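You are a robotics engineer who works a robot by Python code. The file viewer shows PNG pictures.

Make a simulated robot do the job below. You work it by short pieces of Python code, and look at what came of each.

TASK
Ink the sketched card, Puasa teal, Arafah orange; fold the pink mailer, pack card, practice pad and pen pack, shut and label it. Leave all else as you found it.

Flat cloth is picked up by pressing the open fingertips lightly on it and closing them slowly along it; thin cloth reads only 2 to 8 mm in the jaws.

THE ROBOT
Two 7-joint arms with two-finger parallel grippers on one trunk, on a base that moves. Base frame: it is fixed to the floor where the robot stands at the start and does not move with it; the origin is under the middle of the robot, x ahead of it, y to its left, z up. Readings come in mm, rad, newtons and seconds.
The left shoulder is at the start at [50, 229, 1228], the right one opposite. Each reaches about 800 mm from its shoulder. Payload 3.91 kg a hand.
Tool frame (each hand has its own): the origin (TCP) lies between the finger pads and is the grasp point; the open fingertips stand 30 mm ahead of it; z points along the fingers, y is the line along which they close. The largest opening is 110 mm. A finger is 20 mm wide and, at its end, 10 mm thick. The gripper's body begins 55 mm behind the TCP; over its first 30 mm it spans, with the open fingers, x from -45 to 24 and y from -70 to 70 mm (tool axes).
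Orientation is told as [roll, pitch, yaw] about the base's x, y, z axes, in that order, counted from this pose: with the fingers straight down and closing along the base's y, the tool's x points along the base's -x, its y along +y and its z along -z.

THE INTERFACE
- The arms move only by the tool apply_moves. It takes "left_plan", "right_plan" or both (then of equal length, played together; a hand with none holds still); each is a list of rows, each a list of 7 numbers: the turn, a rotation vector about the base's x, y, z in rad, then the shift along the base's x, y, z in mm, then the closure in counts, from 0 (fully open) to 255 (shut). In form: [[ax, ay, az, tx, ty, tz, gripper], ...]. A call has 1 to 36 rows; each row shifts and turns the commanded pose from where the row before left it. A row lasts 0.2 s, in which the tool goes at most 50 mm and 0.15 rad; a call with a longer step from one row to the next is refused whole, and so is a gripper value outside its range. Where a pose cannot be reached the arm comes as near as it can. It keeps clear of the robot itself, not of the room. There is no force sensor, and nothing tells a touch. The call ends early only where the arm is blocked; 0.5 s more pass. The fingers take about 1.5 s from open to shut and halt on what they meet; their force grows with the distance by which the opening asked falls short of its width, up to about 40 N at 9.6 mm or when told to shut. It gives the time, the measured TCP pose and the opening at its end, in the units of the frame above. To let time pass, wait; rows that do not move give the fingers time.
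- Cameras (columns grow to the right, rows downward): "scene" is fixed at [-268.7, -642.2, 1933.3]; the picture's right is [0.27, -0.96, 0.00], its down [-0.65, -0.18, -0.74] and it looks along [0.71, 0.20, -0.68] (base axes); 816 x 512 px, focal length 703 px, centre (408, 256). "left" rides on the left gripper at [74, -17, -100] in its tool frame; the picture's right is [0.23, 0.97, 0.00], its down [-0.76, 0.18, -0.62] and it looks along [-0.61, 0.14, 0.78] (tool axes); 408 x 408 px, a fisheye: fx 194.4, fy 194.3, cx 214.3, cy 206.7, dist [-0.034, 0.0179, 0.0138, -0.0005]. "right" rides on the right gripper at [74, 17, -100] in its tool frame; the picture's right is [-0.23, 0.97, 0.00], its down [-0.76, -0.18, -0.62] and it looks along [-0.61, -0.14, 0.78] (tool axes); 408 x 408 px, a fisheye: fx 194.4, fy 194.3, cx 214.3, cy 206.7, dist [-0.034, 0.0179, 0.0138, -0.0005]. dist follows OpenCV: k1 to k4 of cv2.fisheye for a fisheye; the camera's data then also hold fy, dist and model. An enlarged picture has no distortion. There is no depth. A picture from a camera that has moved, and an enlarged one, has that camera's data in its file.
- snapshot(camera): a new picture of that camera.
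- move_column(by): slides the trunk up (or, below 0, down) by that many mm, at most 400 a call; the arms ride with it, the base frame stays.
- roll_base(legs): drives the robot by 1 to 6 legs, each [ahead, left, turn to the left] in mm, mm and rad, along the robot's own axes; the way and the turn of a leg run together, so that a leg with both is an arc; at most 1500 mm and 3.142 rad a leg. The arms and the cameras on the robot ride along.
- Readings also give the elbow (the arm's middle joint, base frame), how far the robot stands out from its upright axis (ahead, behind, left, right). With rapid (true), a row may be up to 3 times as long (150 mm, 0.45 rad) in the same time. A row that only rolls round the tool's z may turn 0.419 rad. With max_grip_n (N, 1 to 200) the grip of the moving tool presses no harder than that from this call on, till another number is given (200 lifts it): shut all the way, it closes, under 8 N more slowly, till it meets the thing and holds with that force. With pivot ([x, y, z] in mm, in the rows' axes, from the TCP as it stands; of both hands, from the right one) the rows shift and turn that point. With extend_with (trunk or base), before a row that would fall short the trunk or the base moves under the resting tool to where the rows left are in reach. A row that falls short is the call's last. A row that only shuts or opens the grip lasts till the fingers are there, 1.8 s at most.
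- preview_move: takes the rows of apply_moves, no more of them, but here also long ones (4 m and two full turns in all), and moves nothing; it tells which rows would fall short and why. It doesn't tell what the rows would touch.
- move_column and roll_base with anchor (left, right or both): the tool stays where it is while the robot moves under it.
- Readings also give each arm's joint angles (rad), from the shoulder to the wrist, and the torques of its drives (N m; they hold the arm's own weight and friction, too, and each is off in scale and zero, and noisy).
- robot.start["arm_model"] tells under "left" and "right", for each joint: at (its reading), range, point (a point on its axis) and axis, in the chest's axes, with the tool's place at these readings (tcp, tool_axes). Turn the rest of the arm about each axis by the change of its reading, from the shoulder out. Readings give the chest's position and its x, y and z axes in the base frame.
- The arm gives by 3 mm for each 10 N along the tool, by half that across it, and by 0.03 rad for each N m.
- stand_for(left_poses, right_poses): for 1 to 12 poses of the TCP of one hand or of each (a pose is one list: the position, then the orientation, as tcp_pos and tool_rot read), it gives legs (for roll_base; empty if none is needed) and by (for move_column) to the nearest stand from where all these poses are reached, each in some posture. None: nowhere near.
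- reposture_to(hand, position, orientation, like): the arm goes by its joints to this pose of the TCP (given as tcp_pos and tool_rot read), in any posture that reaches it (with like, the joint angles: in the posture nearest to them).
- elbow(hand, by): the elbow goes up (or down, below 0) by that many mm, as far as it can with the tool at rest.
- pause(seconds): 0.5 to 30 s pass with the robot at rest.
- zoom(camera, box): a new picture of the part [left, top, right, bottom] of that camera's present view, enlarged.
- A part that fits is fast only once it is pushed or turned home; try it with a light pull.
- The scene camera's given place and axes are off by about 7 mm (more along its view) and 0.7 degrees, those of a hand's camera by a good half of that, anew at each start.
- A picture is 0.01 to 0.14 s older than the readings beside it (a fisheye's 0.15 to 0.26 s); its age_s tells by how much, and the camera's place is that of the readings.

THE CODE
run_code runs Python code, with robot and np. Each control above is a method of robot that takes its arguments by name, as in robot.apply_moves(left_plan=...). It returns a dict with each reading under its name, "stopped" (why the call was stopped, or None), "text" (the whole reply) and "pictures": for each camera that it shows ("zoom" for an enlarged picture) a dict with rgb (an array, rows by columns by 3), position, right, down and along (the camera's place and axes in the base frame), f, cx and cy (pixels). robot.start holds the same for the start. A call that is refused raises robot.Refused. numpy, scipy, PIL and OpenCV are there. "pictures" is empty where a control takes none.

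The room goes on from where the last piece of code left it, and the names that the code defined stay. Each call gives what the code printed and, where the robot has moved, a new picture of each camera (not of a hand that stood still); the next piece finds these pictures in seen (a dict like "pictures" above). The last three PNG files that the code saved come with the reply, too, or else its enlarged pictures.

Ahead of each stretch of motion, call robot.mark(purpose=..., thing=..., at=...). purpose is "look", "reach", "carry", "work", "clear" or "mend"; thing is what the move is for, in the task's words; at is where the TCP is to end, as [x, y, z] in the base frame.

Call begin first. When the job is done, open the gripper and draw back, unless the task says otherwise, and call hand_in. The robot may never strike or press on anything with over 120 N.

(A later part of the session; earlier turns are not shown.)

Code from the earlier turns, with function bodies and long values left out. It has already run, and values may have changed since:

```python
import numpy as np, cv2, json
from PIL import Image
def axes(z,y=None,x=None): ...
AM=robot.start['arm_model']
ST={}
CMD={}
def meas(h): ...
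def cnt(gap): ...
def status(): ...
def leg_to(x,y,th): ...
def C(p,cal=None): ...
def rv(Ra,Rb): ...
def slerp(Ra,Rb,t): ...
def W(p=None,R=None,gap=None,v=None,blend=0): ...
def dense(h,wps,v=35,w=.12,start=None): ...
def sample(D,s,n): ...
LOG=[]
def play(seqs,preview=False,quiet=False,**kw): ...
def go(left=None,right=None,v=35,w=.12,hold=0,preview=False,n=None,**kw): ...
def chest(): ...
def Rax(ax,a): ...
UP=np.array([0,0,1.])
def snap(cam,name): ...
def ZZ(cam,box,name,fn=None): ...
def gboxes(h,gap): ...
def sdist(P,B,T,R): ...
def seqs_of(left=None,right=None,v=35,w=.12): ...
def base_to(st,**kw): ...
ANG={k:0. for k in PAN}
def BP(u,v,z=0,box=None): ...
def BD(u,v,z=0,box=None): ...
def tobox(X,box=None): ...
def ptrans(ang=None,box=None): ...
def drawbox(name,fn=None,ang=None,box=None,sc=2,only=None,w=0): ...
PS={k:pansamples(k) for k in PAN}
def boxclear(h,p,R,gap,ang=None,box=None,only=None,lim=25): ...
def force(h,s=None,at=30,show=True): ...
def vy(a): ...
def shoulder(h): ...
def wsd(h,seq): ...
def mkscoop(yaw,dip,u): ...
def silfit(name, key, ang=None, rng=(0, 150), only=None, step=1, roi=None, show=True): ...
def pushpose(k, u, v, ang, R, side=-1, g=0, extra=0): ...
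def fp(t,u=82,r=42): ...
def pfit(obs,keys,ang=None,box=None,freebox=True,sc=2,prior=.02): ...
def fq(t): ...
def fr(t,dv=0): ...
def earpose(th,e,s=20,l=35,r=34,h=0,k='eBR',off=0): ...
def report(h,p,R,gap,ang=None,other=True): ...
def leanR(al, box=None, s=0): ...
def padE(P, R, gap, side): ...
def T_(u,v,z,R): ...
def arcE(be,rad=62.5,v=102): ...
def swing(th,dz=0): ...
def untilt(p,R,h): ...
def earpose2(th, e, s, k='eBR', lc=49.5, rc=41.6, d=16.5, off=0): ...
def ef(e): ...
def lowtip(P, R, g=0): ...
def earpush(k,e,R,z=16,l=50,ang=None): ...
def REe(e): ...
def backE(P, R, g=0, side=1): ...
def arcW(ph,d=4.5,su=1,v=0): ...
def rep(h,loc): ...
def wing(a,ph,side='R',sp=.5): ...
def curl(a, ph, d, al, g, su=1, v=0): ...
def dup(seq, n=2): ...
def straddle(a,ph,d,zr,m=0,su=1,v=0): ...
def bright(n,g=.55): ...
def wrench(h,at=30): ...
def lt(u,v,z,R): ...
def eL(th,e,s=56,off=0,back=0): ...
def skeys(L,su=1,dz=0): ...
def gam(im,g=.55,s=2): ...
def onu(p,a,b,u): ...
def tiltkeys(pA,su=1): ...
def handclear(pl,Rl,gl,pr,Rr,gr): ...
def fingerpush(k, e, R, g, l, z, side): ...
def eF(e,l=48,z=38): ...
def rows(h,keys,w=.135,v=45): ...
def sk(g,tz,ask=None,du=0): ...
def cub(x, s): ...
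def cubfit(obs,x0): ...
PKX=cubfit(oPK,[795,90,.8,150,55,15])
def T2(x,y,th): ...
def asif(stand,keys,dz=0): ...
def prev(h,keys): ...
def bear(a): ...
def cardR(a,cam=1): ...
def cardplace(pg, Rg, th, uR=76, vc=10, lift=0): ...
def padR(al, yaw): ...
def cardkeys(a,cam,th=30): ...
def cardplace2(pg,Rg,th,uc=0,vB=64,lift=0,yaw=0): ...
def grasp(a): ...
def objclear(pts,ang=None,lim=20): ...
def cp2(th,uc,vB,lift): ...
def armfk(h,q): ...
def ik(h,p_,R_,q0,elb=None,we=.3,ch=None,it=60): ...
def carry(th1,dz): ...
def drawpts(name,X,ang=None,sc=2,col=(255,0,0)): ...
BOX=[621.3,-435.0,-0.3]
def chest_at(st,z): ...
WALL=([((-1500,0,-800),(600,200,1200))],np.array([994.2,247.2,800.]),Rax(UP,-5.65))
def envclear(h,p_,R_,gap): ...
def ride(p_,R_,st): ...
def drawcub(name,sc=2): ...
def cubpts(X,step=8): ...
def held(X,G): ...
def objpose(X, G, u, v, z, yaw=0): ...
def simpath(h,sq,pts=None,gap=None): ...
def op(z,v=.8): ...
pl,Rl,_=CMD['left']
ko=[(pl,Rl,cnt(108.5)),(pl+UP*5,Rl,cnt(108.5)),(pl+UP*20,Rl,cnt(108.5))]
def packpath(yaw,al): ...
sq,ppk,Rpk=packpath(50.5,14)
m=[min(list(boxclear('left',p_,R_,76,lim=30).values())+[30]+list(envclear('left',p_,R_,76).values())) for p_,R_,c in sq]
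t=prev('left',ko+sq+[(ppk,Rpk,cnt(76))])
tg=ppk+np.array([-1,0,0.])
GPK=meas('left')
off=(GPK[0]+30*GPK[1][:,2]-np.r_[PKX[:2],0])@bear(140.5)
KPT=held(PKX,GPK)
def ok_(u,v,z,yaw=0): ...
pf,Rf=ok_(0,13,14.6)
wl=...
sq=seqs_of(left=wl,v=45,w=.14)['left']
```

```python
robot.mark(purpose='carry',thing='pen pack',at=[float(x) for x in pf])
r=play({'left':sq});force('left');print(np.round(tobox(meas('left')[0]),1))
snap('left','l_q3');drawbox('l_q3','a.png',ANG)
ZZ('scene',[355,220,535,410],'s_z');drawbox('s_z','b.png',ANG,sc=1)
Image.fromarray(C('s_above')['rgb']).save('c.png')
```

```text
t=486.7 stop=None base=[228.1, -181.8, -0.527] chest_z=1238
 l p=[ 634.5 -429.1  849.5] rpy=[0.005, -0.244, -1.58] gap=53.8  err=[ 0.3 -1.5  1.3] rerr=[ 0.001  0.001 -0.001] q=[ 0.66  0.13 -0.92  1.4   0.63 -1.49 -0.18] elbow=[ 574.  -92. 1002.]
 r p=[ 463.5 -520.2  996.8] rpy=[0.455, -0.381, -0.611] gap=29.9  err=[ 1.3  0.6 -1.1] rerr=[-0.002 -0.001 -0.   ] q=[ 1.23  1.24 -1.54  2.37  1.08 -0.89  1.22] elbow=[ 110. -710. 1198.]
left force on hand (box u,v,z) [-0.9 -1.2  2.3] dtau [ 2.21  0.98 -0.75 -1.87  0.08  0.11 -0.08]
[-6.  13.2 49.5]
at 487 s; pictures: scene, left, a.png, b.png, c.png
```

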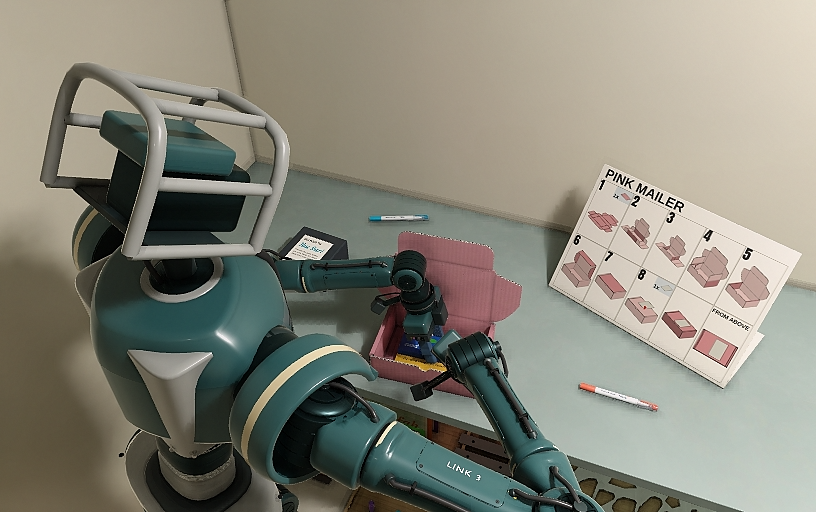

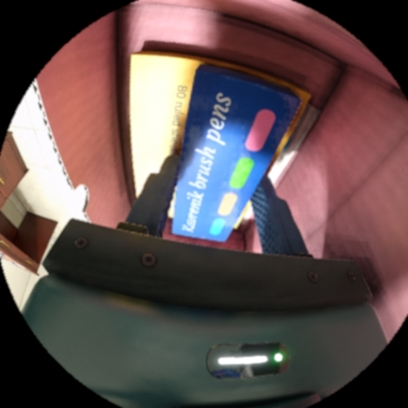

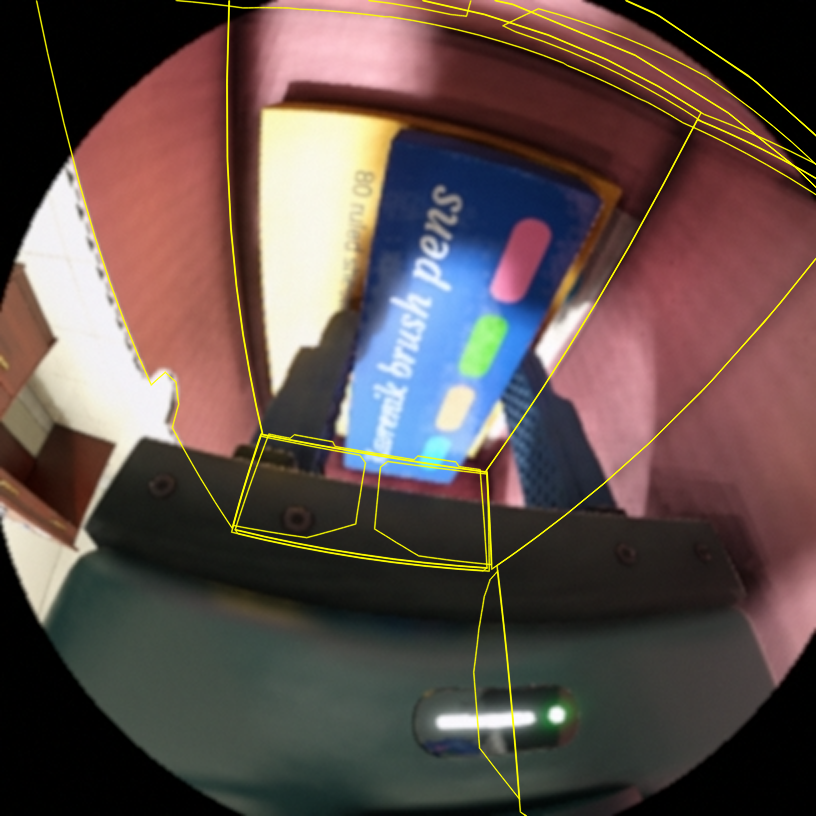

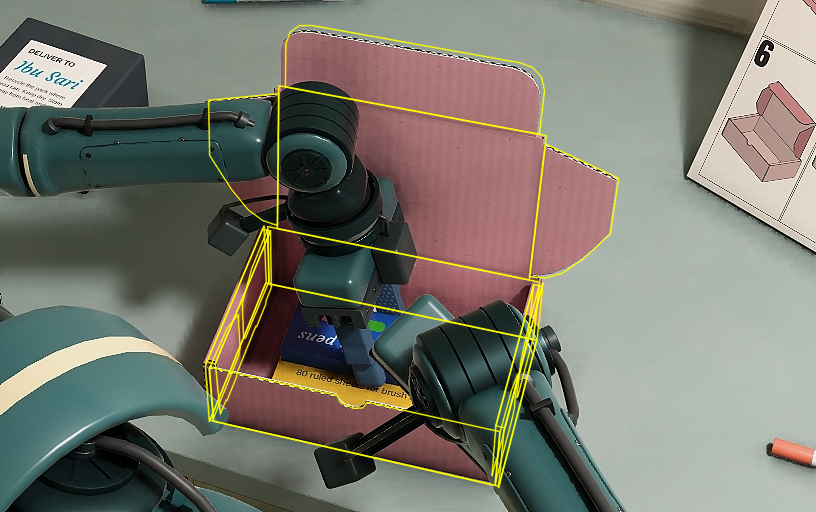

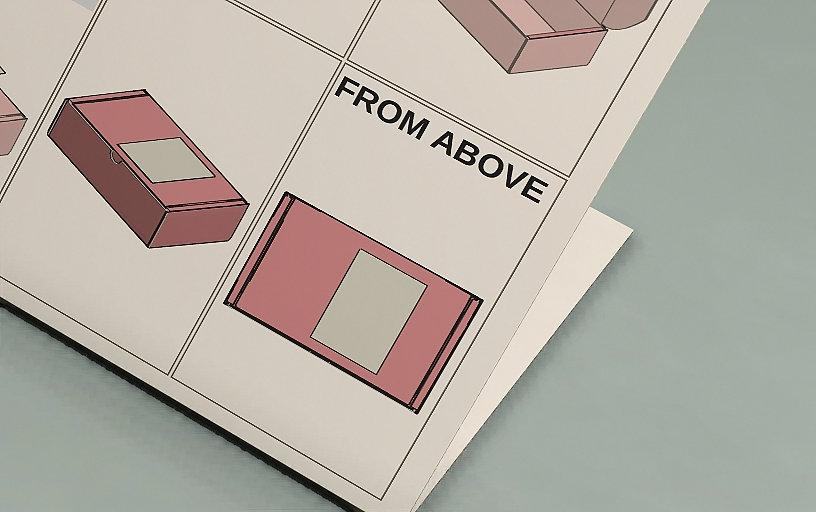

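```python
ANG.update(back=88,lid=-4,front=89,dL=0,dR=0,tuck=0)
def LA(g,eL_=0,eR_=0,t=0): return {'lid':g+90-ANG['back'],'dL':eL_,'dR':eR_,'tuck':t}
def flappinch(A,k='dL',s=80,d=30,ph=48,cam=1,back=0):
    su=1 if k=='dR' else -1;Rk,t=ptrans(A)[k];S_,D_=Rk[:,1],su*Rk[:,0];c,si=np.cos(np.radians(ph)),np.sin(np.radians(ph))
    z=-(c*S_+si*D_);R_=axes(z,x=cam*(si*S_-c*D_));return Rk@np.array([su*(100+d),136.7+s,0])+t-(30+back)*z,R_
def touch(h,k,uv,A,R_,gap=0,side=-1,extra=0):
    # closed fingertip centred over flat point uv of panel k, moved along the normal until it just touches the panel
    Rk,t=ptrans(A)[k];n=Rk[:,2]*side;P=Rk@np.array([uv[0],uv[1],0])+t
    pts=PS[k]@Rk.T+t;B=gboxes(h,gap);lo,hi=0,60
    for i in range(14):
        m=(lo+hi)/2
        if sdist(pts,B,P+n*m-30*R_[:,2],R_).min()<1.5: lo=m
        else: hi=m
    return P+n*(hi-extra)-30*R_[:,2]
def iktest(h,keys,stand,q0,z=1238,show=True):
    ch=chest_at(stand,z);q=np.array(q0,float);rg=np.array(AM[h]['range']);D_=[keys[0]];out=[]
    for k in keys[1:]:
        n=int(max(1,np.linalg.norm(rv(D_[-1][1],k[1]))/.15,np.linalg.norm(k[0]-D_[-1][0])/40));a=D_[-1]
        for i in range(1,n+1): q,e_,er=ik(h,a[0]+(k[0]-a[0])*i/n,slerp(a[1],k[1],i/n),q,ch=ch,it=25)
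        D_.append(k);wr=ch[1].T@(k[0]-190*k[1][:,2]-ch[0])
        if show: print('  ',np.round(tobox(k[0])),np.round(q,2),'elb',np.round(e_),'wr',np.round(wr),round(er),'LIM' if ((q<rg[:,0])|(q>rg[:,1])).any() else '')
    return q
for stand in ((140,-425,np.radians(-3)),):
  for cam in (1,-1):
    pl,Rl,_=CMD['left'];M=T2(*stand)@np.linalg.inv(T2(228.1,-181.8,-.527));st_=(M[:3,:3]@pl+M[:3,3],M[:3,:3]@Rl)
    keys=[st_,(st_[0]+UP*110,st_[1]),flappinch(LA(-6),cam=cam,back=45),flappinch(LA(-6),cam=cam),flappinch(LA(-3,45),cam=cam),flappinch(LA(0,95),cam=cam),flappinch(LA(36,93),cam=cam),flappinch(LA(36,93),cam=cam,back=38)]
    print(stand,cam,np.round(st_[0]));iktest('left',keys,stand,ST['left_joint angles'])
for A in (LA(-6),LA(-6,0,0,135),LA(0,95,95,70),LA(36,93,93,70)):
    for cam in(1,-1): print(A,cam,boxclear('left',*flappinch(A,cam=cam),3,A),envclear('left',*flappinch(A,cam=cam),3))
```

```text
(140, -425, np.float64(-0.05235987755982989)) 1 [ 614. -458.  848.]
   [ 23.  -8. 158.] [ 0.79  0.12 -0.84  1.58  0.72 -1.76 -0.09] elb [ 432. -189. 1030.] wr [451.  31. -95.] 0 
   [-186.   87.  196.] [ 0.81  0.14  0.19  1.09  0.87 -2.01  1.79] elb [ 440. -163. 1041.] wr [ 566.  347. -115.] 0 LIM
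   [-152.   84.  166.] [ 0.76  0.09  0.16  1.1   0.84 -1.93  1.78] elb [ 429. -181. 1027.] wr [ 565.  313. -145.] 0 
   [-137.   42.  169.] [ 0.32 -0.14  0.17  1.87  0.44 -1.64  2.4 ] elb [ 314. -245.  952.] wr [ 419.  249. -137.] 0 
   [-95.  22. 167.] [ 0.05 -0.57 -0.09  1.99 -0.61 -1.18  3.11] elb [ 225. -370.  980.] wr [ 358.   93. -144.] 0 LIM
   [-97. -27. 117.] [-0.4  -0.5  -0.08  1.88 -0.72 -0.02  3.4 ] elb [ 108. -343.  979.] wr [ 261.   95. -301.] 0 LIM
   [-96. -65. 121.] [-0.54 -0.52 -0.13  1.97 -0.73  0.03  3.39] elb [  73. -347.  998.] wr [ 223.   92. -297.] 0 LIM
(140, -425, np.float64(-0.05235987755982989)) -1 [ 614. -458.  848.]
   [ 23.  -8. 158.] [ 0.79  0.12 -0.84  1.58  0.72 -1.76 -0.09] elb [ 432. -189. 1030.] wr [451.  31. -95.] 0 
   [-186.   87.  196.] [ 0.84  0.47 -0.39  1.09  1.47 -1.7  -1.22] elb [ 430.  -77. 1066.] wr [ 566.  347. -115.] 0 
   [-152.   84.  166.] [ 0.8   0.41 -0.42  1.1   1.43 -1.62 -1.22] elb [ 427.  -93. 1051.] wr [ 565.  313. -145.] 0 
   [-137.   42.  169.] [ 0.38  0.51 -0.36  1.87  0.86 -1.22 -0.21] elb [328. -60. 990.] wr [ 419.  249. -137.] 0 
   [-95.  22. 167.] [ 0.28  0.11 -0.56  1.99 -0.29 -1.51  0.65] elb [ 304. -181.  945.] wr [ 358.   93. -144.] 0 
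   [-97. -27. 117.] [-0.11  0.24 -0.68  1.88 -1.24 -0.82  1.4 ] elb [ 188. -137.  934.] wr [ 261.   95. -301.] 0 
   [-96. -65. 121.] [-0.2   0.26 -0.71  1.97 -1.31 -0.86  1.41] elb [ 159. -129.  938.] wr [ 223.   92. -297.] 0 
{'lid': -4, 'dL': 0, 'dR': 0, 'tuck': 0} 1 {'lid': 23.3, 'dL': -0.0} {'tab': 138, 'disp': 109, 'wall': 351}
{'lid': -4, 'dL': 0, 'dR': 0, 'tuck': 0} -1 {'lid': 23.3, 'dL': -0.0} {'tab': 138, 'disp': 75, 'wall': 351}
{'lid': -4, 'dL': 0, 'dR': 0, 'tuck': 135} 1 {'lid': 23.3, 'dL': -0.0} {'tab': 138, 'disp': 109, 'wall': 351}
{'lid': -4, 'dL': 0, 'dR': 0, 'tuck': 135} -1 {'lid': 23.3, 'dL': -0.0} {'tab': 138, 'disp': 75, 'wall': 351}
{'lid': 2, 'dL': 95, 'dR': 95, 'tuck': 70} 1 {'lid': 20.8, 'dL': -0.0, 'tuck': 15.8} {'tab': 139, 'disp': 207, 'wall': 562}
{'lid': 2, 'dL': 95, 'dR': 95, 'tuck': 70} -1 {'lid': 20.8, 'dL': -0.0, 'tuck': 15.8} {'tab': 139, 'disp': 207, 'wall': 562}
{'lid': 38, 'dL': 93, 'dR': 93, 'tuck': 70} 1 {'lid': 21.3, 'dL': -0.0, 'tuck': 18.1} {'tab': 78, 'disp': 213, 'wall': 566}
{'lid': 38, 'dL': 93, 'dR': 93, 'tuck': 70} -1 {'lid': 21.3, 'dL': -0.0, 'tuck': 18.1} {'tab': 28, 'disp': 213, 'wall': 566}
at 487 s; pictures: none, as the robot has not moved
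```

```python
RR=leanR(45)
def rT(t,g=-6,l=42): return touch('right','tuck',(80,276+l),LA(g,0,0,t),RR),RR
def rF(e,g,d=42,s=85): return touch('right','dR',(100+d,136.7+s),LA(g,0,e,70),RR),RR
def rL(g,a=62): return touch('right','lid',(84,136.7+a),LA(g,90,90,70),RR),RR
RT_=leanR(0,s=-16)
def lT(g,t,l=38): return touch('left','tuck',(-55,276+l),LA(g,90,90,t),RT_),RT_
for nm,k,A in [('T%d'%t,rT(t),LA(-6,0,0,t)) for t in(0,45,90,135)]+[('F%d,%d'%(e,g),rF(e,g),LA(g,e,e,70)) for e,g in((0,-6),(45,-3),(95,0),(93,36))]+[('L%d'%g,rL(g),LA(g,90,90,70 if g<65 else 95)) for g in(36,60,75,90)]:
    print(nm,np.round(tobox(k[0]+30*RR[:,2])),boxclear('right',*k,0,A,lim=20))
for g,t in ((60,70),(62,90),(64,107),(71,107)):
    k=lT(g,t);A=LA(g,90,90,t);Rk,t_=ptrans(A)['tuck'];print(g,t,np.round(tobox(k[0]+30*RT_[:,2])),boxclear('left',*k,0,A,lim=20),'tuck tip',np.round(tobox(Rk@np.array([0,335,-1.5])+t_),1))
for stand in ((140,-425,np.radians(-3)),(110,-425,np.radians(-3))):
    M=T2(*stand)@np.linalg.inv(T2(228.1,-181.8,-.527));pl,Rl,_=CMD['left'];pr,Rr,_=CMD['right']
    kl=[(M[:3,:3]@pl+M[:3,3]+UP*110,M[:3,:3]@Rl),flappinch(LA(-6),cam=-1,back=45),flappinch(LA(-6),cam=-1),flappinch(LA(-3,45),cam=-1),flappinch(LA(0,95),cam=-1),flappinch(LA(36,93),cam=-1),flappinch(LA(36,93),cam=-1,back=38),(BP(-130,-110,130),RT_),lT(60,70),lT(71,107)]
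    kr=[rT(0),rT(90),rT(135),rF(0,-6),rF(95,0),rF(93,36),rL(36),rL(90)]
    print(stand,prev('left',asif(stand,[(*k,200.) for k in kl]))[:300]);print(prev('right',asif(stand,[(*k,200.) for k in kr]))[:300])
iktest('right',[(M[:3,:3]@pr+M[:3,3],M[:3,:3]@Rr)]+kr,(140,-425,np.radians(-3)),ST['right_joint angles']);
```

```text
T0 [ 80. 107. 245.] {'tuck': 1.5}
T45 [ 80.  73. 247.] {'tuck': 1.5}
T90 [ 80.  48. 219.] {'tuck': 1.5}
T135 [ 80.  48. 188.] {'tuck': 1.5}
F0,-6 [142.  99. 150.] {'dR': 1.5}
F45,-3 [140.  59. 153.] {'dR': 1.5}
F95,0 [106.  31. 152.] {'dR': 1.5}
F93,36 [108. -11. 110.] {'dR': 1.5}
L36 [ 84.  49. 125.] {'lid': 1.5, 'dR': 5.5}
L60 [ 84.  26. 109.] {'lid': 1.5, 'dR': 6.1}
L75 [84. 17. 93.] {'lid': 1.5, 'dR': 5.8}
L90 [84. 12. 75.] {'eBR': 17.0, 'oR': 13.1, 'sR': 9.0, 'iR': 9.0, 'lid': 1.5, 'dR': 6.4}
60 70 [-55. -80. 117.] {'tuck': 1.5} tuck tip [ -0.  -93.   99.5]
62 90 [-55. -76. 103.] {'tuck': 1.5} tuck tip [ -0.  -78.2  80.7]
64 107 [-55. -68.  92.] {'lid': 15.2, 'tuck': 1.5} tuck tip [ -0.  -62.1  69.7]
71 107 [-55. -71.  74.] {'front': 7.7, 'lid': 12.3, 'tuck': 1.5} tuck tip [  0.  -61.5  53.1]
(140, -425, np.float64(-0.05235987755982989)) every row is in reach
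every row is in reach
(110, -425, np.float64(-0.05235987755982989)) every row is in reach
every row is in reach
   [101. 107. 267.] [ 1.4   0.47 -1.35  1.03  2.08 -1.26  0.39] elb [ 453. -794. 1193.] wr [ 599. -215.  -37.] 0 
   [101.  48. 240.] [ 1.32  0.65 -1.37  1.39  2.03 -1.12  0.52] elb [ 420. -841. 1177.] wr [ 540. -218.  -63.] 0 
   [101.  48. 210.] [ 1.27  0.64 -1.39  1.36  2.02 -1.08  0.47] elb [ 419. -838. 1164.] wr [ 540. -218.  -94.] 0 
   [163.  99. 171.] [ 1.23  0.54 -1.35  0.94  2.09 -1.24  0.15] elb [ 432. -812. 1150.] wr [ 594. -277. -133.] 0 
   [128.  31. 173.] [ 1.19  0.71 -1.39  1.4   2.02 -1.05  0.39] elb [ 399. -856. 1149.] wr [ 525. -245. -131.] 0 
   [129. -11. 132.] [ 1.09  0.79 -1.43  1.54  1.97 -0.93  0.39] elb [ 374. -873. 1134.] wr [ 483. -249. -172.] 0 
   [105.  49. 146.] [ 1.16  0.6  -1.4   1.26  2.01 -1.03  0.34] elb [ 416. -828. 1135.] wr [ 541. -222. -157.] 0 
   [105.  12.  96.] [ 1.06  0.65 -1.43  1.36  1.97 -0.92  0.32] elb [ 395. -840. 1114.] wr [ 504. -224. -207.] 0
at 487 s; pictures: scene
```

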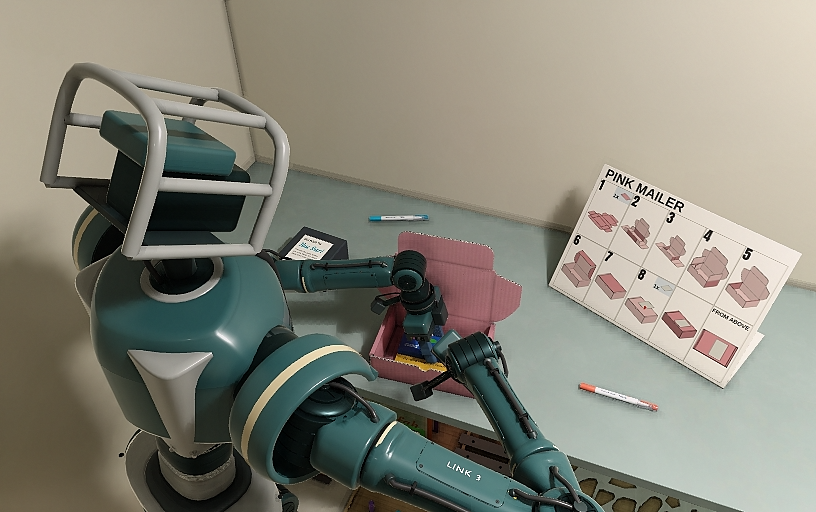

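```python
STC=(148,-425,np.radians(-3))
pl,Rl,_=CMD['left'];pr,Rr,_=CMD['right']
pu=BP(-75,-22,150)
def ridepath(h,p_,R_,st,gap):
    c_,A_=chest();x0=(c_[0],c_[1],np.arctan2(A_[1,0],A_[0,0]));ST['robot x, y, heading']=list(x0);a,l,t=leg_to(*st);out=[]
    for f in np.linspace(0,1,11)[1:]:
        tt=t*f;V=np.array([[np.sin(tt)/tt,-(1-np.cos(tt))/tt],[(1-np.cos(tt))/tt,np.sin(tt)/tt]]);d=V@np.array([a,l])*f
        M=T2(*x0)@T2(d[0],d[1],tt)@np.linalg.inv(T2(*x0));p2,R2=M[:3,:3]@p_+M[:3,3],M[:3,:3]@R_
        B=(T2(*x0)@T2(d[0],d[1],tt))[:2,3]
        out.append((np.round(tobox(p2)).tolist(),min(list(boxclear(h,p2,R2,gap,lim=99).values())+[99]),round(546.5+.099*B[1]-B[0])))
    return out
Ru=Rax(UP,20)@Rl
print(ridepath('left',pu,Ru,STC,30));print(ridepath('right',pr,Rr,STC,30))
ko=[(pl,Rl,cnt(66)),(pl+UP*6,Rl,cnt(66))]
D_,s_=dense('left',[W(pl+UP*62+BD(0,-1,0)*8,Rl,66,v=28,blend=25),W(pu,Ru,30)],40,.12,start=ko[-1]);sq=ko+sample(D_,s_,int(np.ceil(s_[-1]))+1)
print([boxclear('left',p_,R_,66,lim=15) for p_,R_,c in sq]);print(prev('left',sq))
```

```text
[([-71.0, -27.0, 150.0], 49.7, 310), ([-66.0, -32.0, 150.0], 54.7, 320), ([-61.0, -37.0, 150.0], 53.8, 329), ([-56.0, -41.0, 150.0], 53.1, 336), ([-51.0, -46.0, 150.0], 52.7, 343), ([-45.0, -50.0, 150.0], 52.6, 348), ([-39.0, -53.0, 150.0], 52.6, 352), ([-33.0, -57.0, 150.0], 52.7, 355), ([-27.0, -60.0, 150.0], 52.7, 356), ([-21.0, -63.0, 150.0], 52.7, 356)]
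[([97.0, -156.0, 198.0], 99, 310), ([108.0, -153.0, 198.0], 99, 320), ([118.0, -149.0, 198.0], 99, 329), ([129.0, -145.0, 198.0], 99, 336), ([139.0, -140.0, 198.0], 99, 343), ([149.0, -135.0, 198.0], 99, 348), ([158.0, -130.0, 198.0], 99, 352), ([167.0, -124.0, 198.0], 99, 355), ([176.0, -117.0, 198.0], 99, 356), ([185.0, -110.0, 198.0], 99, 356)]
[{'base': 13.6, 'back': 9.5, 'lid': 1.0}, {'back': 9.7, 'lid': 1.4}, {'back': 12.0, 'lid': 4.6}, {'lid': 11.2}, {}, {}, {}, {}]
every row is in reach
at 487 s; pictures: scene
```

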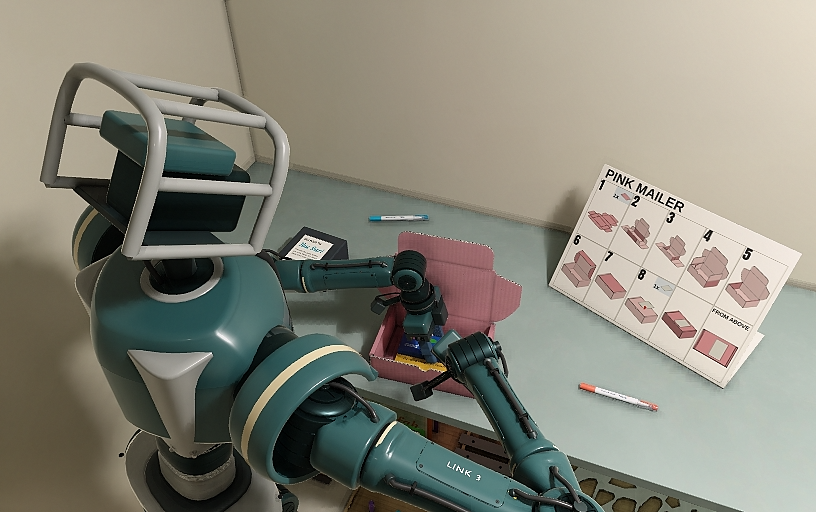

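```python
pu=BP(-150,-8,165);Ru=Rl
D_,s_=dense('left',[W(pl+UP*75+BD(0,-1,0)*10,Rl,66,v=28,blend=30),W(pu,Ru,30)],42,.12,start=ko[-1]);sq=ko+sample(D_,s_,int(np.ceil(s_[-1]))+1)
print([boxclear('left',p_,R_,66,lim=15) for p_,R_,c in sq]);rp=ridepath('left',pu,Ru,STC,30);print(rp);t=prev('left',sq);print(t)
if 'every row' in t and min(x[1] for x in rp)>20:
    robot.mark(purpose='clear',thing='pen pack',at=[float(x) for x in pu])
    r=play({'left':sq},max_grip_n=200)
    snap('right','r_q4');ZZ('scene',[355,220,535,410],'s_pk');Image.fromarray(gam(C('s_pk')['rgb'],1,1)).save('a.png')
    robot.mark(purpose='reach',thing='pink mailer lid (left dust flap)',at=[float(x) for x in flappinch(LA(-6),cam=-1)[0]])
    r=base_to(STC);CMD['left'][2]=cnt(30);CMD['right'][2]=cnt(30);status()
    snap('right','r_t0');snap('left','l_t0');drawbox('r_t0','b.png',ANG)
    ZZ('scene',[355,220,535,410],'s_t0');drawbox('s_t0','c.png',ANG,sc=1)
```

```text
[{'base': 13.6, 'back': 9.5, 'lid': 1.0}, {'back': 9.7, 'lid': 1.4}, {'back': 12.1, 'lid': 4.7}, {'lid': 11.4}, {}, {}, {}, {}, {}]
[([-146.0, -17.0, 165.0], 52.9, 310), ([-142.0, -25.0, 165.0], 58.9, 320), ([-137.0, -34.0, 165.0], 65.0, 329), ([-132.0, -42.0, 165.0], 67.3, 336), ([-127.0, -50.0, 165.0], 66.0, 343), ([-121.0, -57.0, 165.0], 65.3, 348), ([-115.0, -65.0, 165.0], 65.6, 352), ([-108.0, -72.0, 165.0], 65.1, 355), ([-101.0, -79.0, 165.0], 64.9, 356), ([-94.0, -85.0, 165.0], 64.9, 356)]
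every row is in reach
t=489.2 stop=None base=[228.1, -181.8, -0.527] chest_z=1239
 l p=[ 615.1 -285.8  966.6] rpy=[0.005, -0.244, -1.58] gap=29.6  err=[ 1.  -0.8  1.6] rerr=[ 0.001  0.001 -0.001] q=[ 0.65  0.58 -0.83  2.12  0.94 -1.77  0.06] elbow=[ 615.   39. 1032.]
 r p=[ 463.5 -520.4  997. ] rpy=[0.455, -0.381, -0.611] gap=29.9  err=[ 1.3  0.4 -0.9] rerr=[-0.002 -0.001 -0.   ] q=[ 1.23  1.24 -1.54  2.37  1.08 -0.89  1.22] elbow=[ 110. -710. 1198.]
base: None [145.4, -424.3, 1238.5] -3.5087838016597535
t=492.1 stop=None base=[147.1, -425.1, -0.06] chest_z=1238
 l p=[ 536.9 -342.2  966.6] rpy=[0.007, -0.243, -1.112] gap=29.6  err=[0. 0. 0.] rerr=[0. 0. 0.] q=[ 0.66  0.57 -0.83  2.12  0.94 -1.77  0.06] elbow=[ 395.  -53. 1032.]
 r p=[ 508.4 -622.8  997.4] rpy=[0.455, -0.378, -0.142] gap=29.9  err=[0. 0. 0.] rerr=[0. 0. 0.] q=[ 1.23  1.24 -1.54  2.37  1.08 -0.89  1.22] elbow=[ 277. -951. 1199.]
at 492 s; pictures: scene, right, left, a.png, b.png, c.png
```

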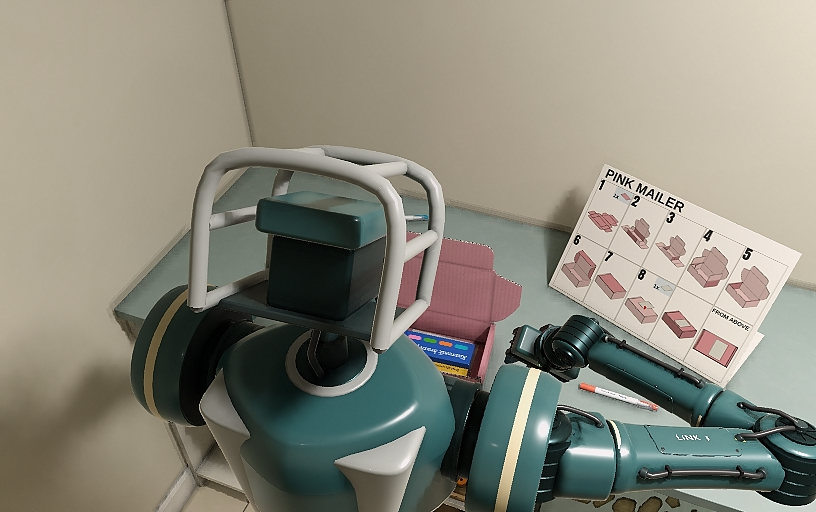

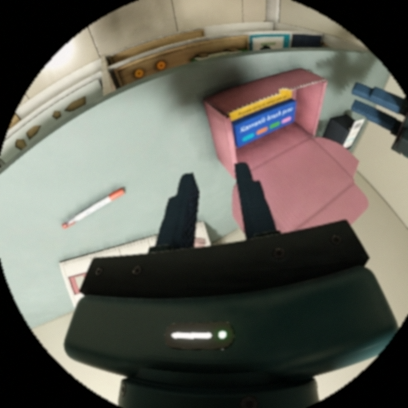

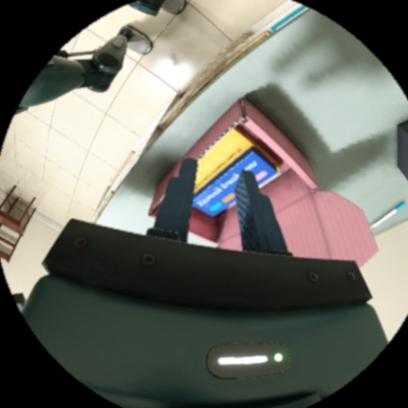

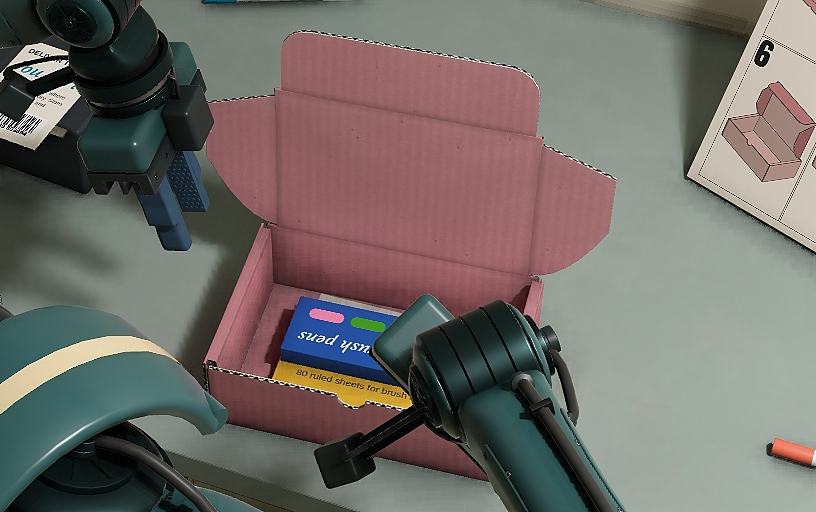

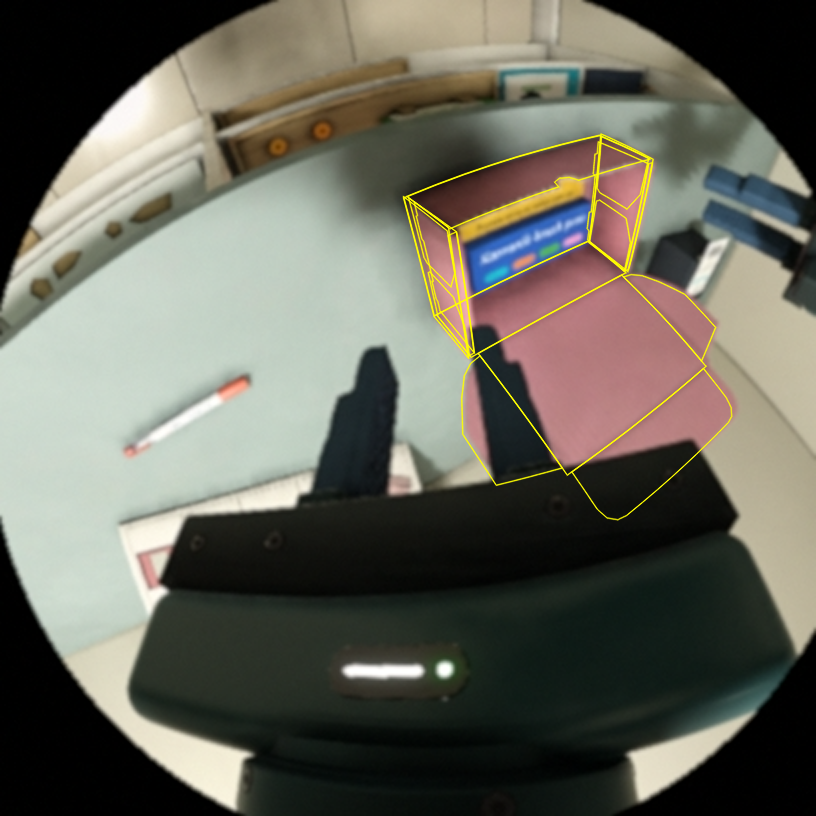

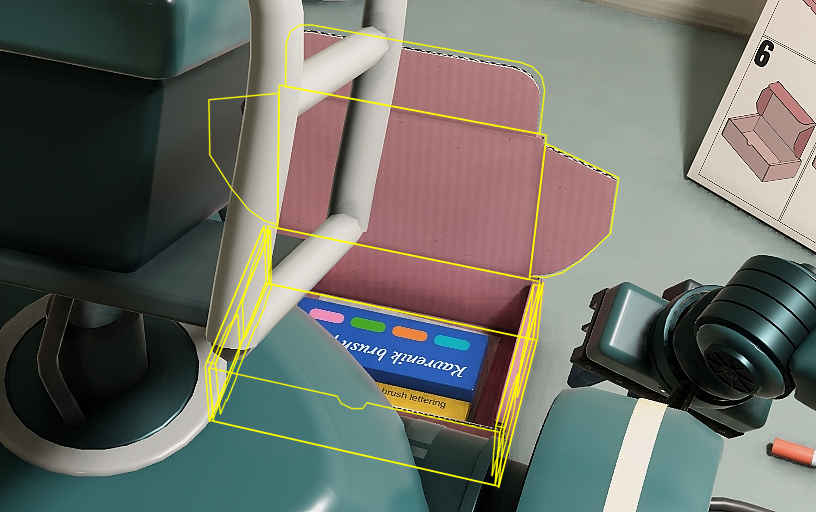

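```python
ZZ('left',[290,160,390,280],'l_t0z');ZZ('right',[290,120,380,215],'r_t0z');ZZ('right',[190,60,335,190],'r_t0b')
for i,n in enumerate(['l_t0z','r_t0z','r_t0b']): Image.fromarray(np.hstack([gam(C(n)['rgb'],1),drawbox(n,None,ANG)])).save('abc'[i]+'.png')
```

```text
at 492 s; pictures: a.png, b.png, c.png
```

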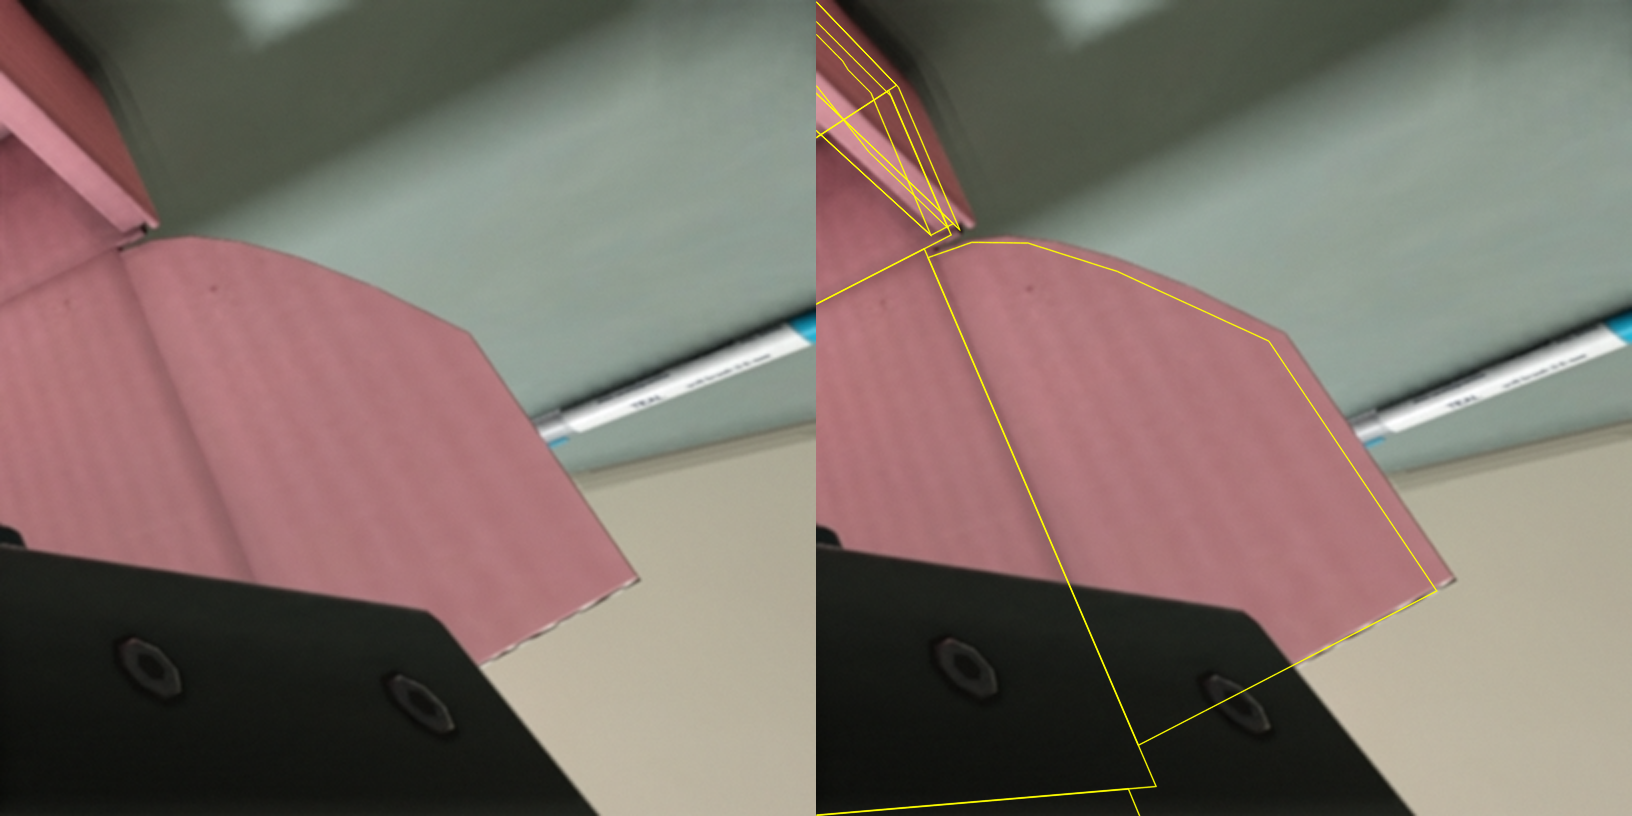

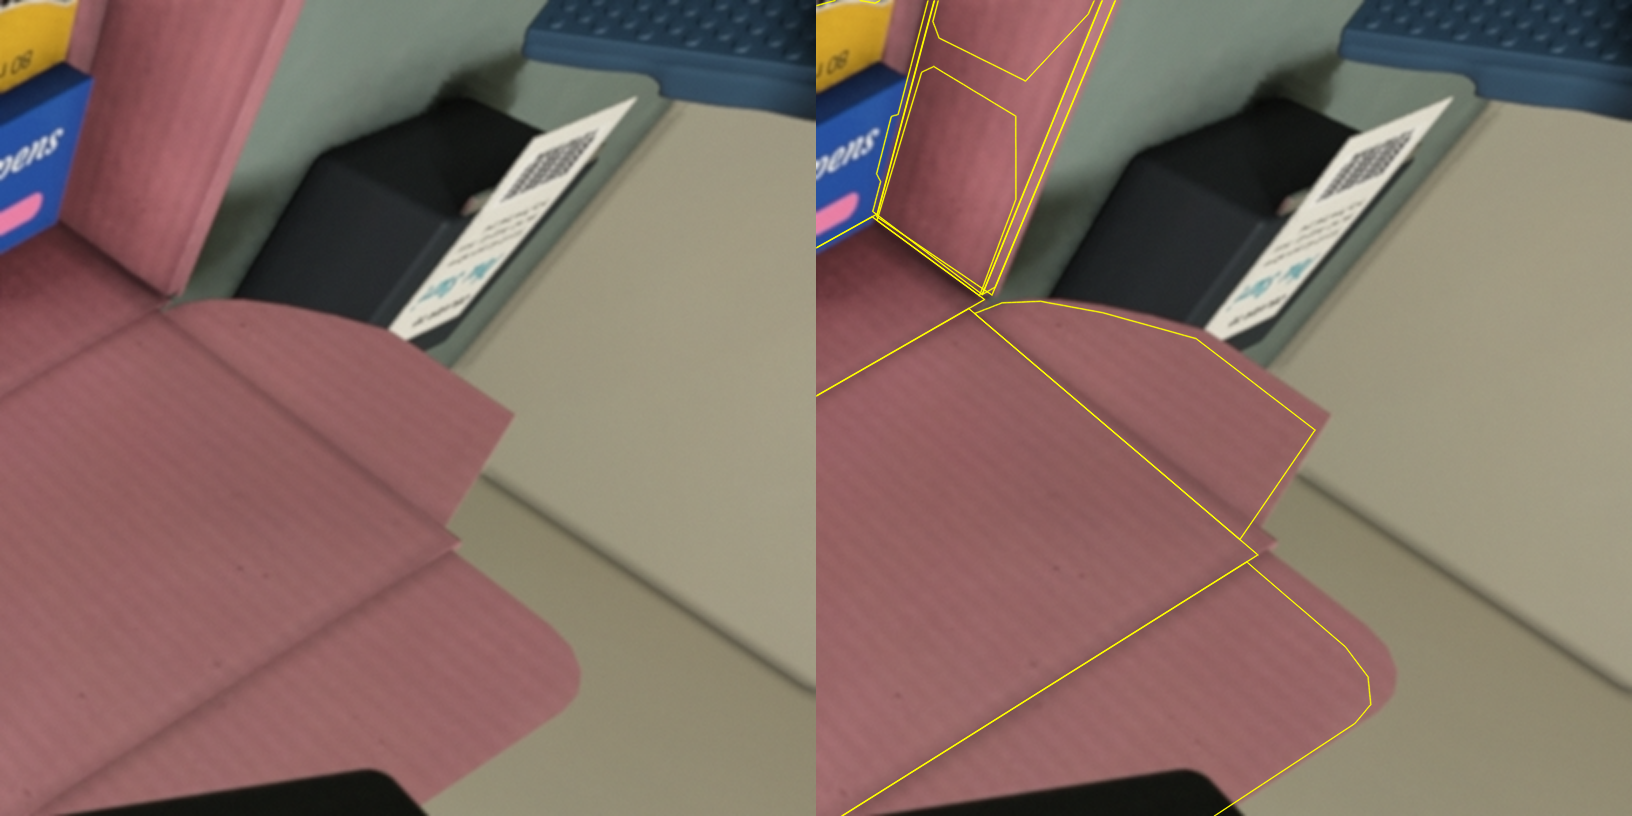

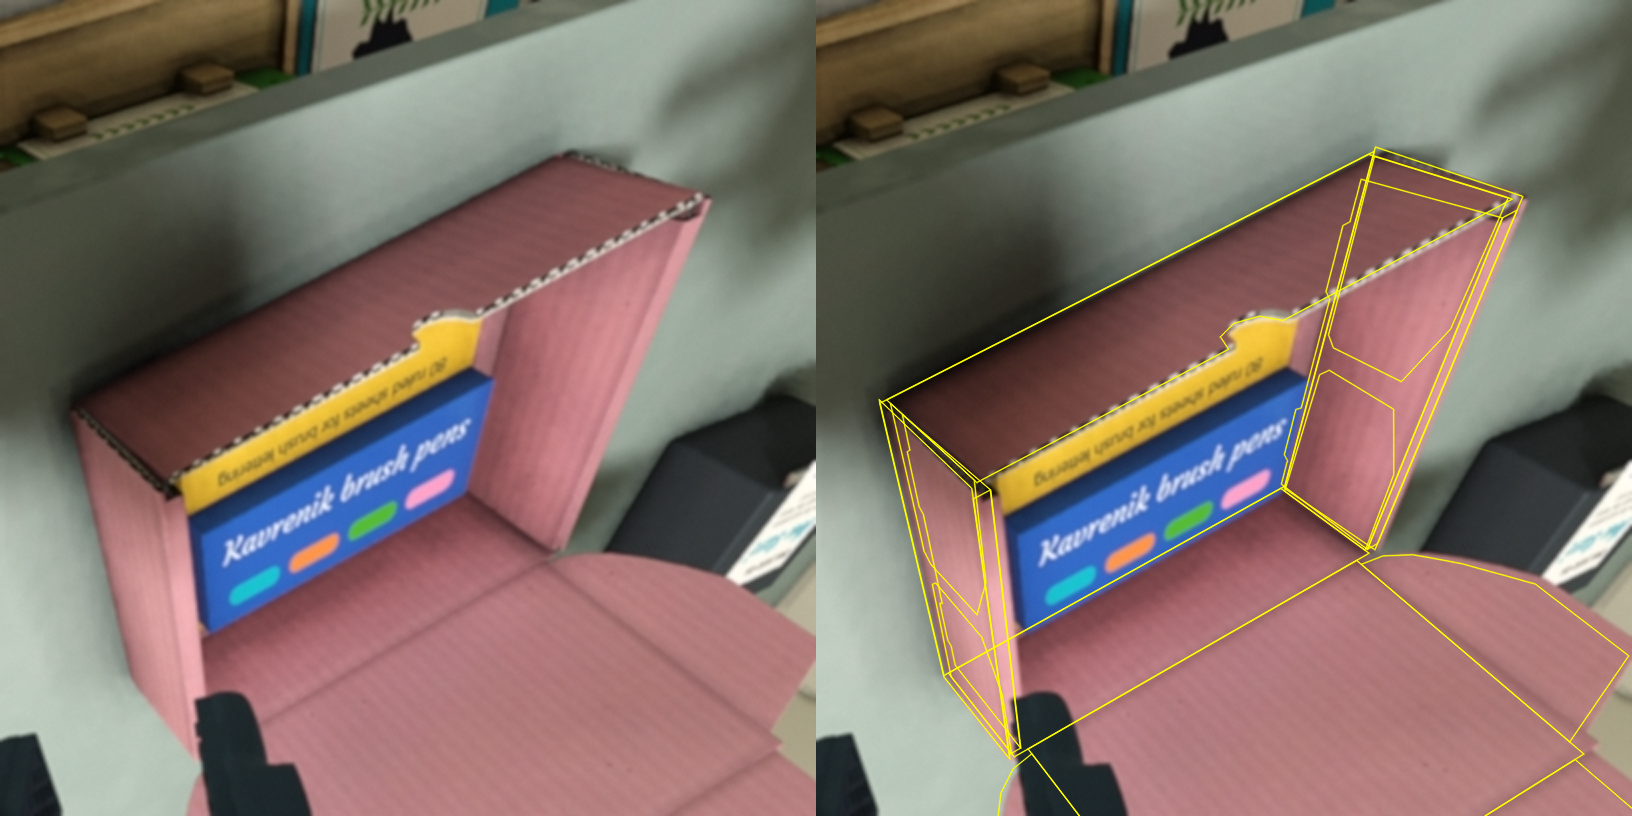

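```python
obs=[('l_t0z',[(639,579)],'dL',[(-155,250)],1.5),('l_t0z',[(470,333)],'dL',[(-155,197)],1.5),('l_t0z',[(121,251)],'dL',[(-100,140)],1.5),('l_t0z',[(252,582)],'lid',[(-100,150),(-100,260)],1.5),
('r_t0z',[(515,413)],'dL',[(-155,250)],1.5),('r_t0z',[(461,545)],'lid',[(-100,276)],1.5),('r_t0z',[(500,580)],'tuck',[(-95,276),(-95,315)],1.5),('r_t0z',[(240,685),(60,797)],'lid',[(-100,276),(100,276)],1.5),
('r_t0b',[(168,482)],'front',[(108,-135.7)],0),('r_t0b',[(703,195)],'front',[(-108,-135.7)],0),('r_t0b',[(400,237),(200,340)],'front',[(-108,-72),(108,-72)],-1.5),('r_t0b',[(300,705),(450,618)],'lid',[(-100,136.7),(100,136.7)],1.5),
('s_pk',[(616*2,181*2)],'dR',[(155,250)],1.5),('s_pk',[(610*2,231*2)],'dR',[(155,197)],1.5),('s_pk',[(544*2,138*2)],'lid',[(100,276)],1.5),('s_pk',[(275*2,89*2)],'lid',[(-100,276)],1.5),('s_pk',[(204*2,362*2)],'front',[(-108,-135.7)],0)]
b,A=pfit(obs,['back','lid','front','dL','dR','tuck'])
T=ptrans(A,b);T0=ptrans(ANG,BOX)
for k,P in (('dL',(-130,217,0)),('dR',(140,222,0)),('tuck',(80,318,0)),('lid',(0,136.7,0))): print(k,np.round(T[k][0]@np.array(P)+T[k][1],1),np.round(T0[k][0]@np.array(P)+T0[k][1],1))
```

```text
box [ 624.4 -432.4   -0.3] {'back': 88.2, 'lid': -1.2, 'front': 87.0, 'dL': 0.8, 'dR': -2.4, 'tuck': 10.1} res [-1.3  2.  -2.4 -0.2  1.   2.2  3.9  0.3  2.1 -0.7 -1.3 -0.  -2.  -1.6  0.1 -0.5 -1.   2.   0.2 -0.2 -1.9 -1.5 -1.2 -2.2 -2.9  1.3 -2.5  1.3 -1.5  0.   2.1
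  4.3]
dL [ 702.4 -302.8  946.9] [ 704.1 -305.4  946.5]
dR [ 703.3 -572.8  951.8] [ 703.3 -575.4  951.5]
tuck [ 699.6 -512.8 1047.5] [ 713.6 -515.5 1047. ]
lid [ 697.9 -432.8  866.7] [ 695.1 -435.4  866.7]
at 492 s; pictures: none, as the robot has not moved
```

```python
BOX=[623.8,-432.8,-0.3];ANG.update(back=88,front=87.5,lid=-1.5,tuck=6);G0=-3.5
pp,Rp=flappinch(LA(G0),cam=-1)
pre=flappinch(LA(G0),cam=-1,back=58)[0]
wl=[W(pre+BD(-14,-22,6),Rp,26,blend=25),W(pre+Rp[:,2]*10,Rp,26,v=25,blend=8),W(pp,Rp,24,v=18)]
pr0=rT(2,G0)[0]+BD(0,1,0)*8
wr=[W(BP(178,30,262),slerp(CMD['right'][1],RR,.8),0,blend=40),W(pr0+BD(40,3,8),RR,0,blend=15),W(pr0,RR,0,v=22)]
S_=seqs_of(left=wl,right=wr,v=42,w=.13)
for a,b in zip(S_['left'],S_['right']):
    print(np.round(tobox(a[0])),boxclear('left',a[0],a[1],26,lim=20),envclear('left',a[0],a[1],26)['disp'],'|',np.round(tobox(b[0])),boxclear('right',b[0],b[1],10,lim=20),report('right',b[0],b[1],10)['sheet'])
r=play(S_,preview=True)
```

```text
[-100.  -75.  170.] {} 233 | [ 189. -100.  204.] {} 367
[-119.  -51.  178.] {} 208 | [187. -71. 217.] {} 348
[-139.  -27.  185.] {} 186 | [184. -43. 230.] {} 326
[-158.   -3.  192.] {} 170 | [182. -14. 242.] {} 304
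[-178.   21.  199.] {} 154 | [178.  15. 255.] {} 283
[-197.   45.  207.] {} 134 | [170.  44. 264.] {} 263
[-198.   71.  205.] {'dL': 18.7} 115 | [158.  73. 270.] {} 246
[-184.   81.  195.] {'dL': 11.5} 103 | [144. 100. 275.] {} 230
[-171.   81.  183.] {'dL': 11.5} 91 | [125. 107. 273.] {'tuck': 16.2} 231
[-159.   80.  172.] {'dL': 11.5} 80 | [109. 105. 270.] {'tuck': 13.2} 237
[-152.   80.  167.] {'dL': 11.5} 75 | [101. 105. 269.] {'tuck': 12.4} 240
11 rows; every row is in reach
at 492 s; pictures: scene
```

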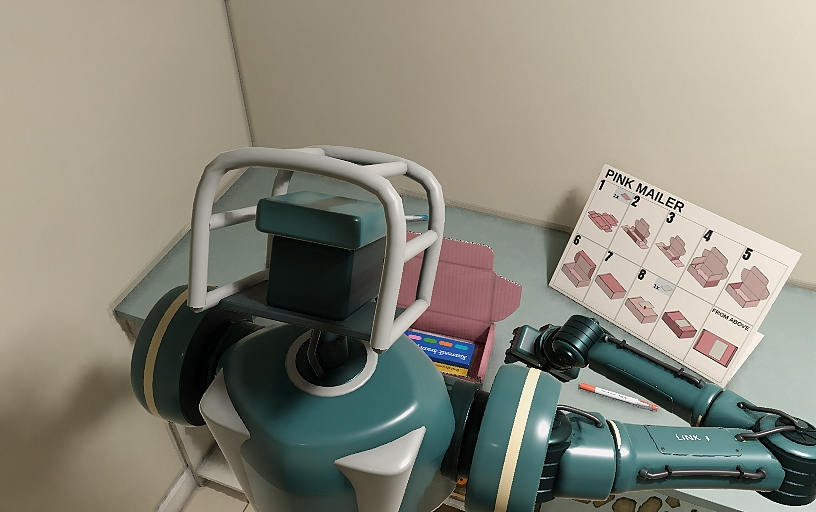

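```python
robot.mark(purpose='reach',thing='pink mailer lid (left dust flap and tuck flap)',at=[float(x) for x in pp])
r=play(S_)
snap('right','r_t1');snap('left','l_t1');drawbox('l_t1','a.png',ANG);drawbox('r_t1','b.png',ANG)
force('left');force('right')
```

```text
t=494.7 stop=None base=[147.1, -425.3, -0.06] chest_z=1240
 l p=[ 703.3 -283.   967.3] rpy=[-0.089, -0.841, -1.514] gap=23.5  err=[-1.2 -2.1  0.8] rerr=[-0.005 -0.002 -0.004] q=[ 0.78  0.52 -0.54  1.19  1.55 -1.51 -1.21] elbow=[ 422.  -67. 1057.]
 r p=[ 728.  -534.5 1068.9] rpy=[0.786, -0.002, -0.008] gap=0.0  err=[-0.1  0.1  0.4] rerr=[ 0.001 -0.002 -0.003] q=[ 1.38  0.47 -1.31  1.06  2.04 -1.26  0.42] elbow=[ 459. -793. 1190.]
left force on hand (box u,v,z) [ 1.5 -0.7 -0.6] dtau [ 1.25  1.61 -0.29 -0.72  0.01  0.16 -0.1 ]
right force on hand (box u,v,z) [ 0.4 -0.4  0.1] dtau [ 0.77  0.05 -0.55  0.16  0.05  0.14 -0.04]
at 495 s; pictures: scene, right, left, a.png, b.png
```

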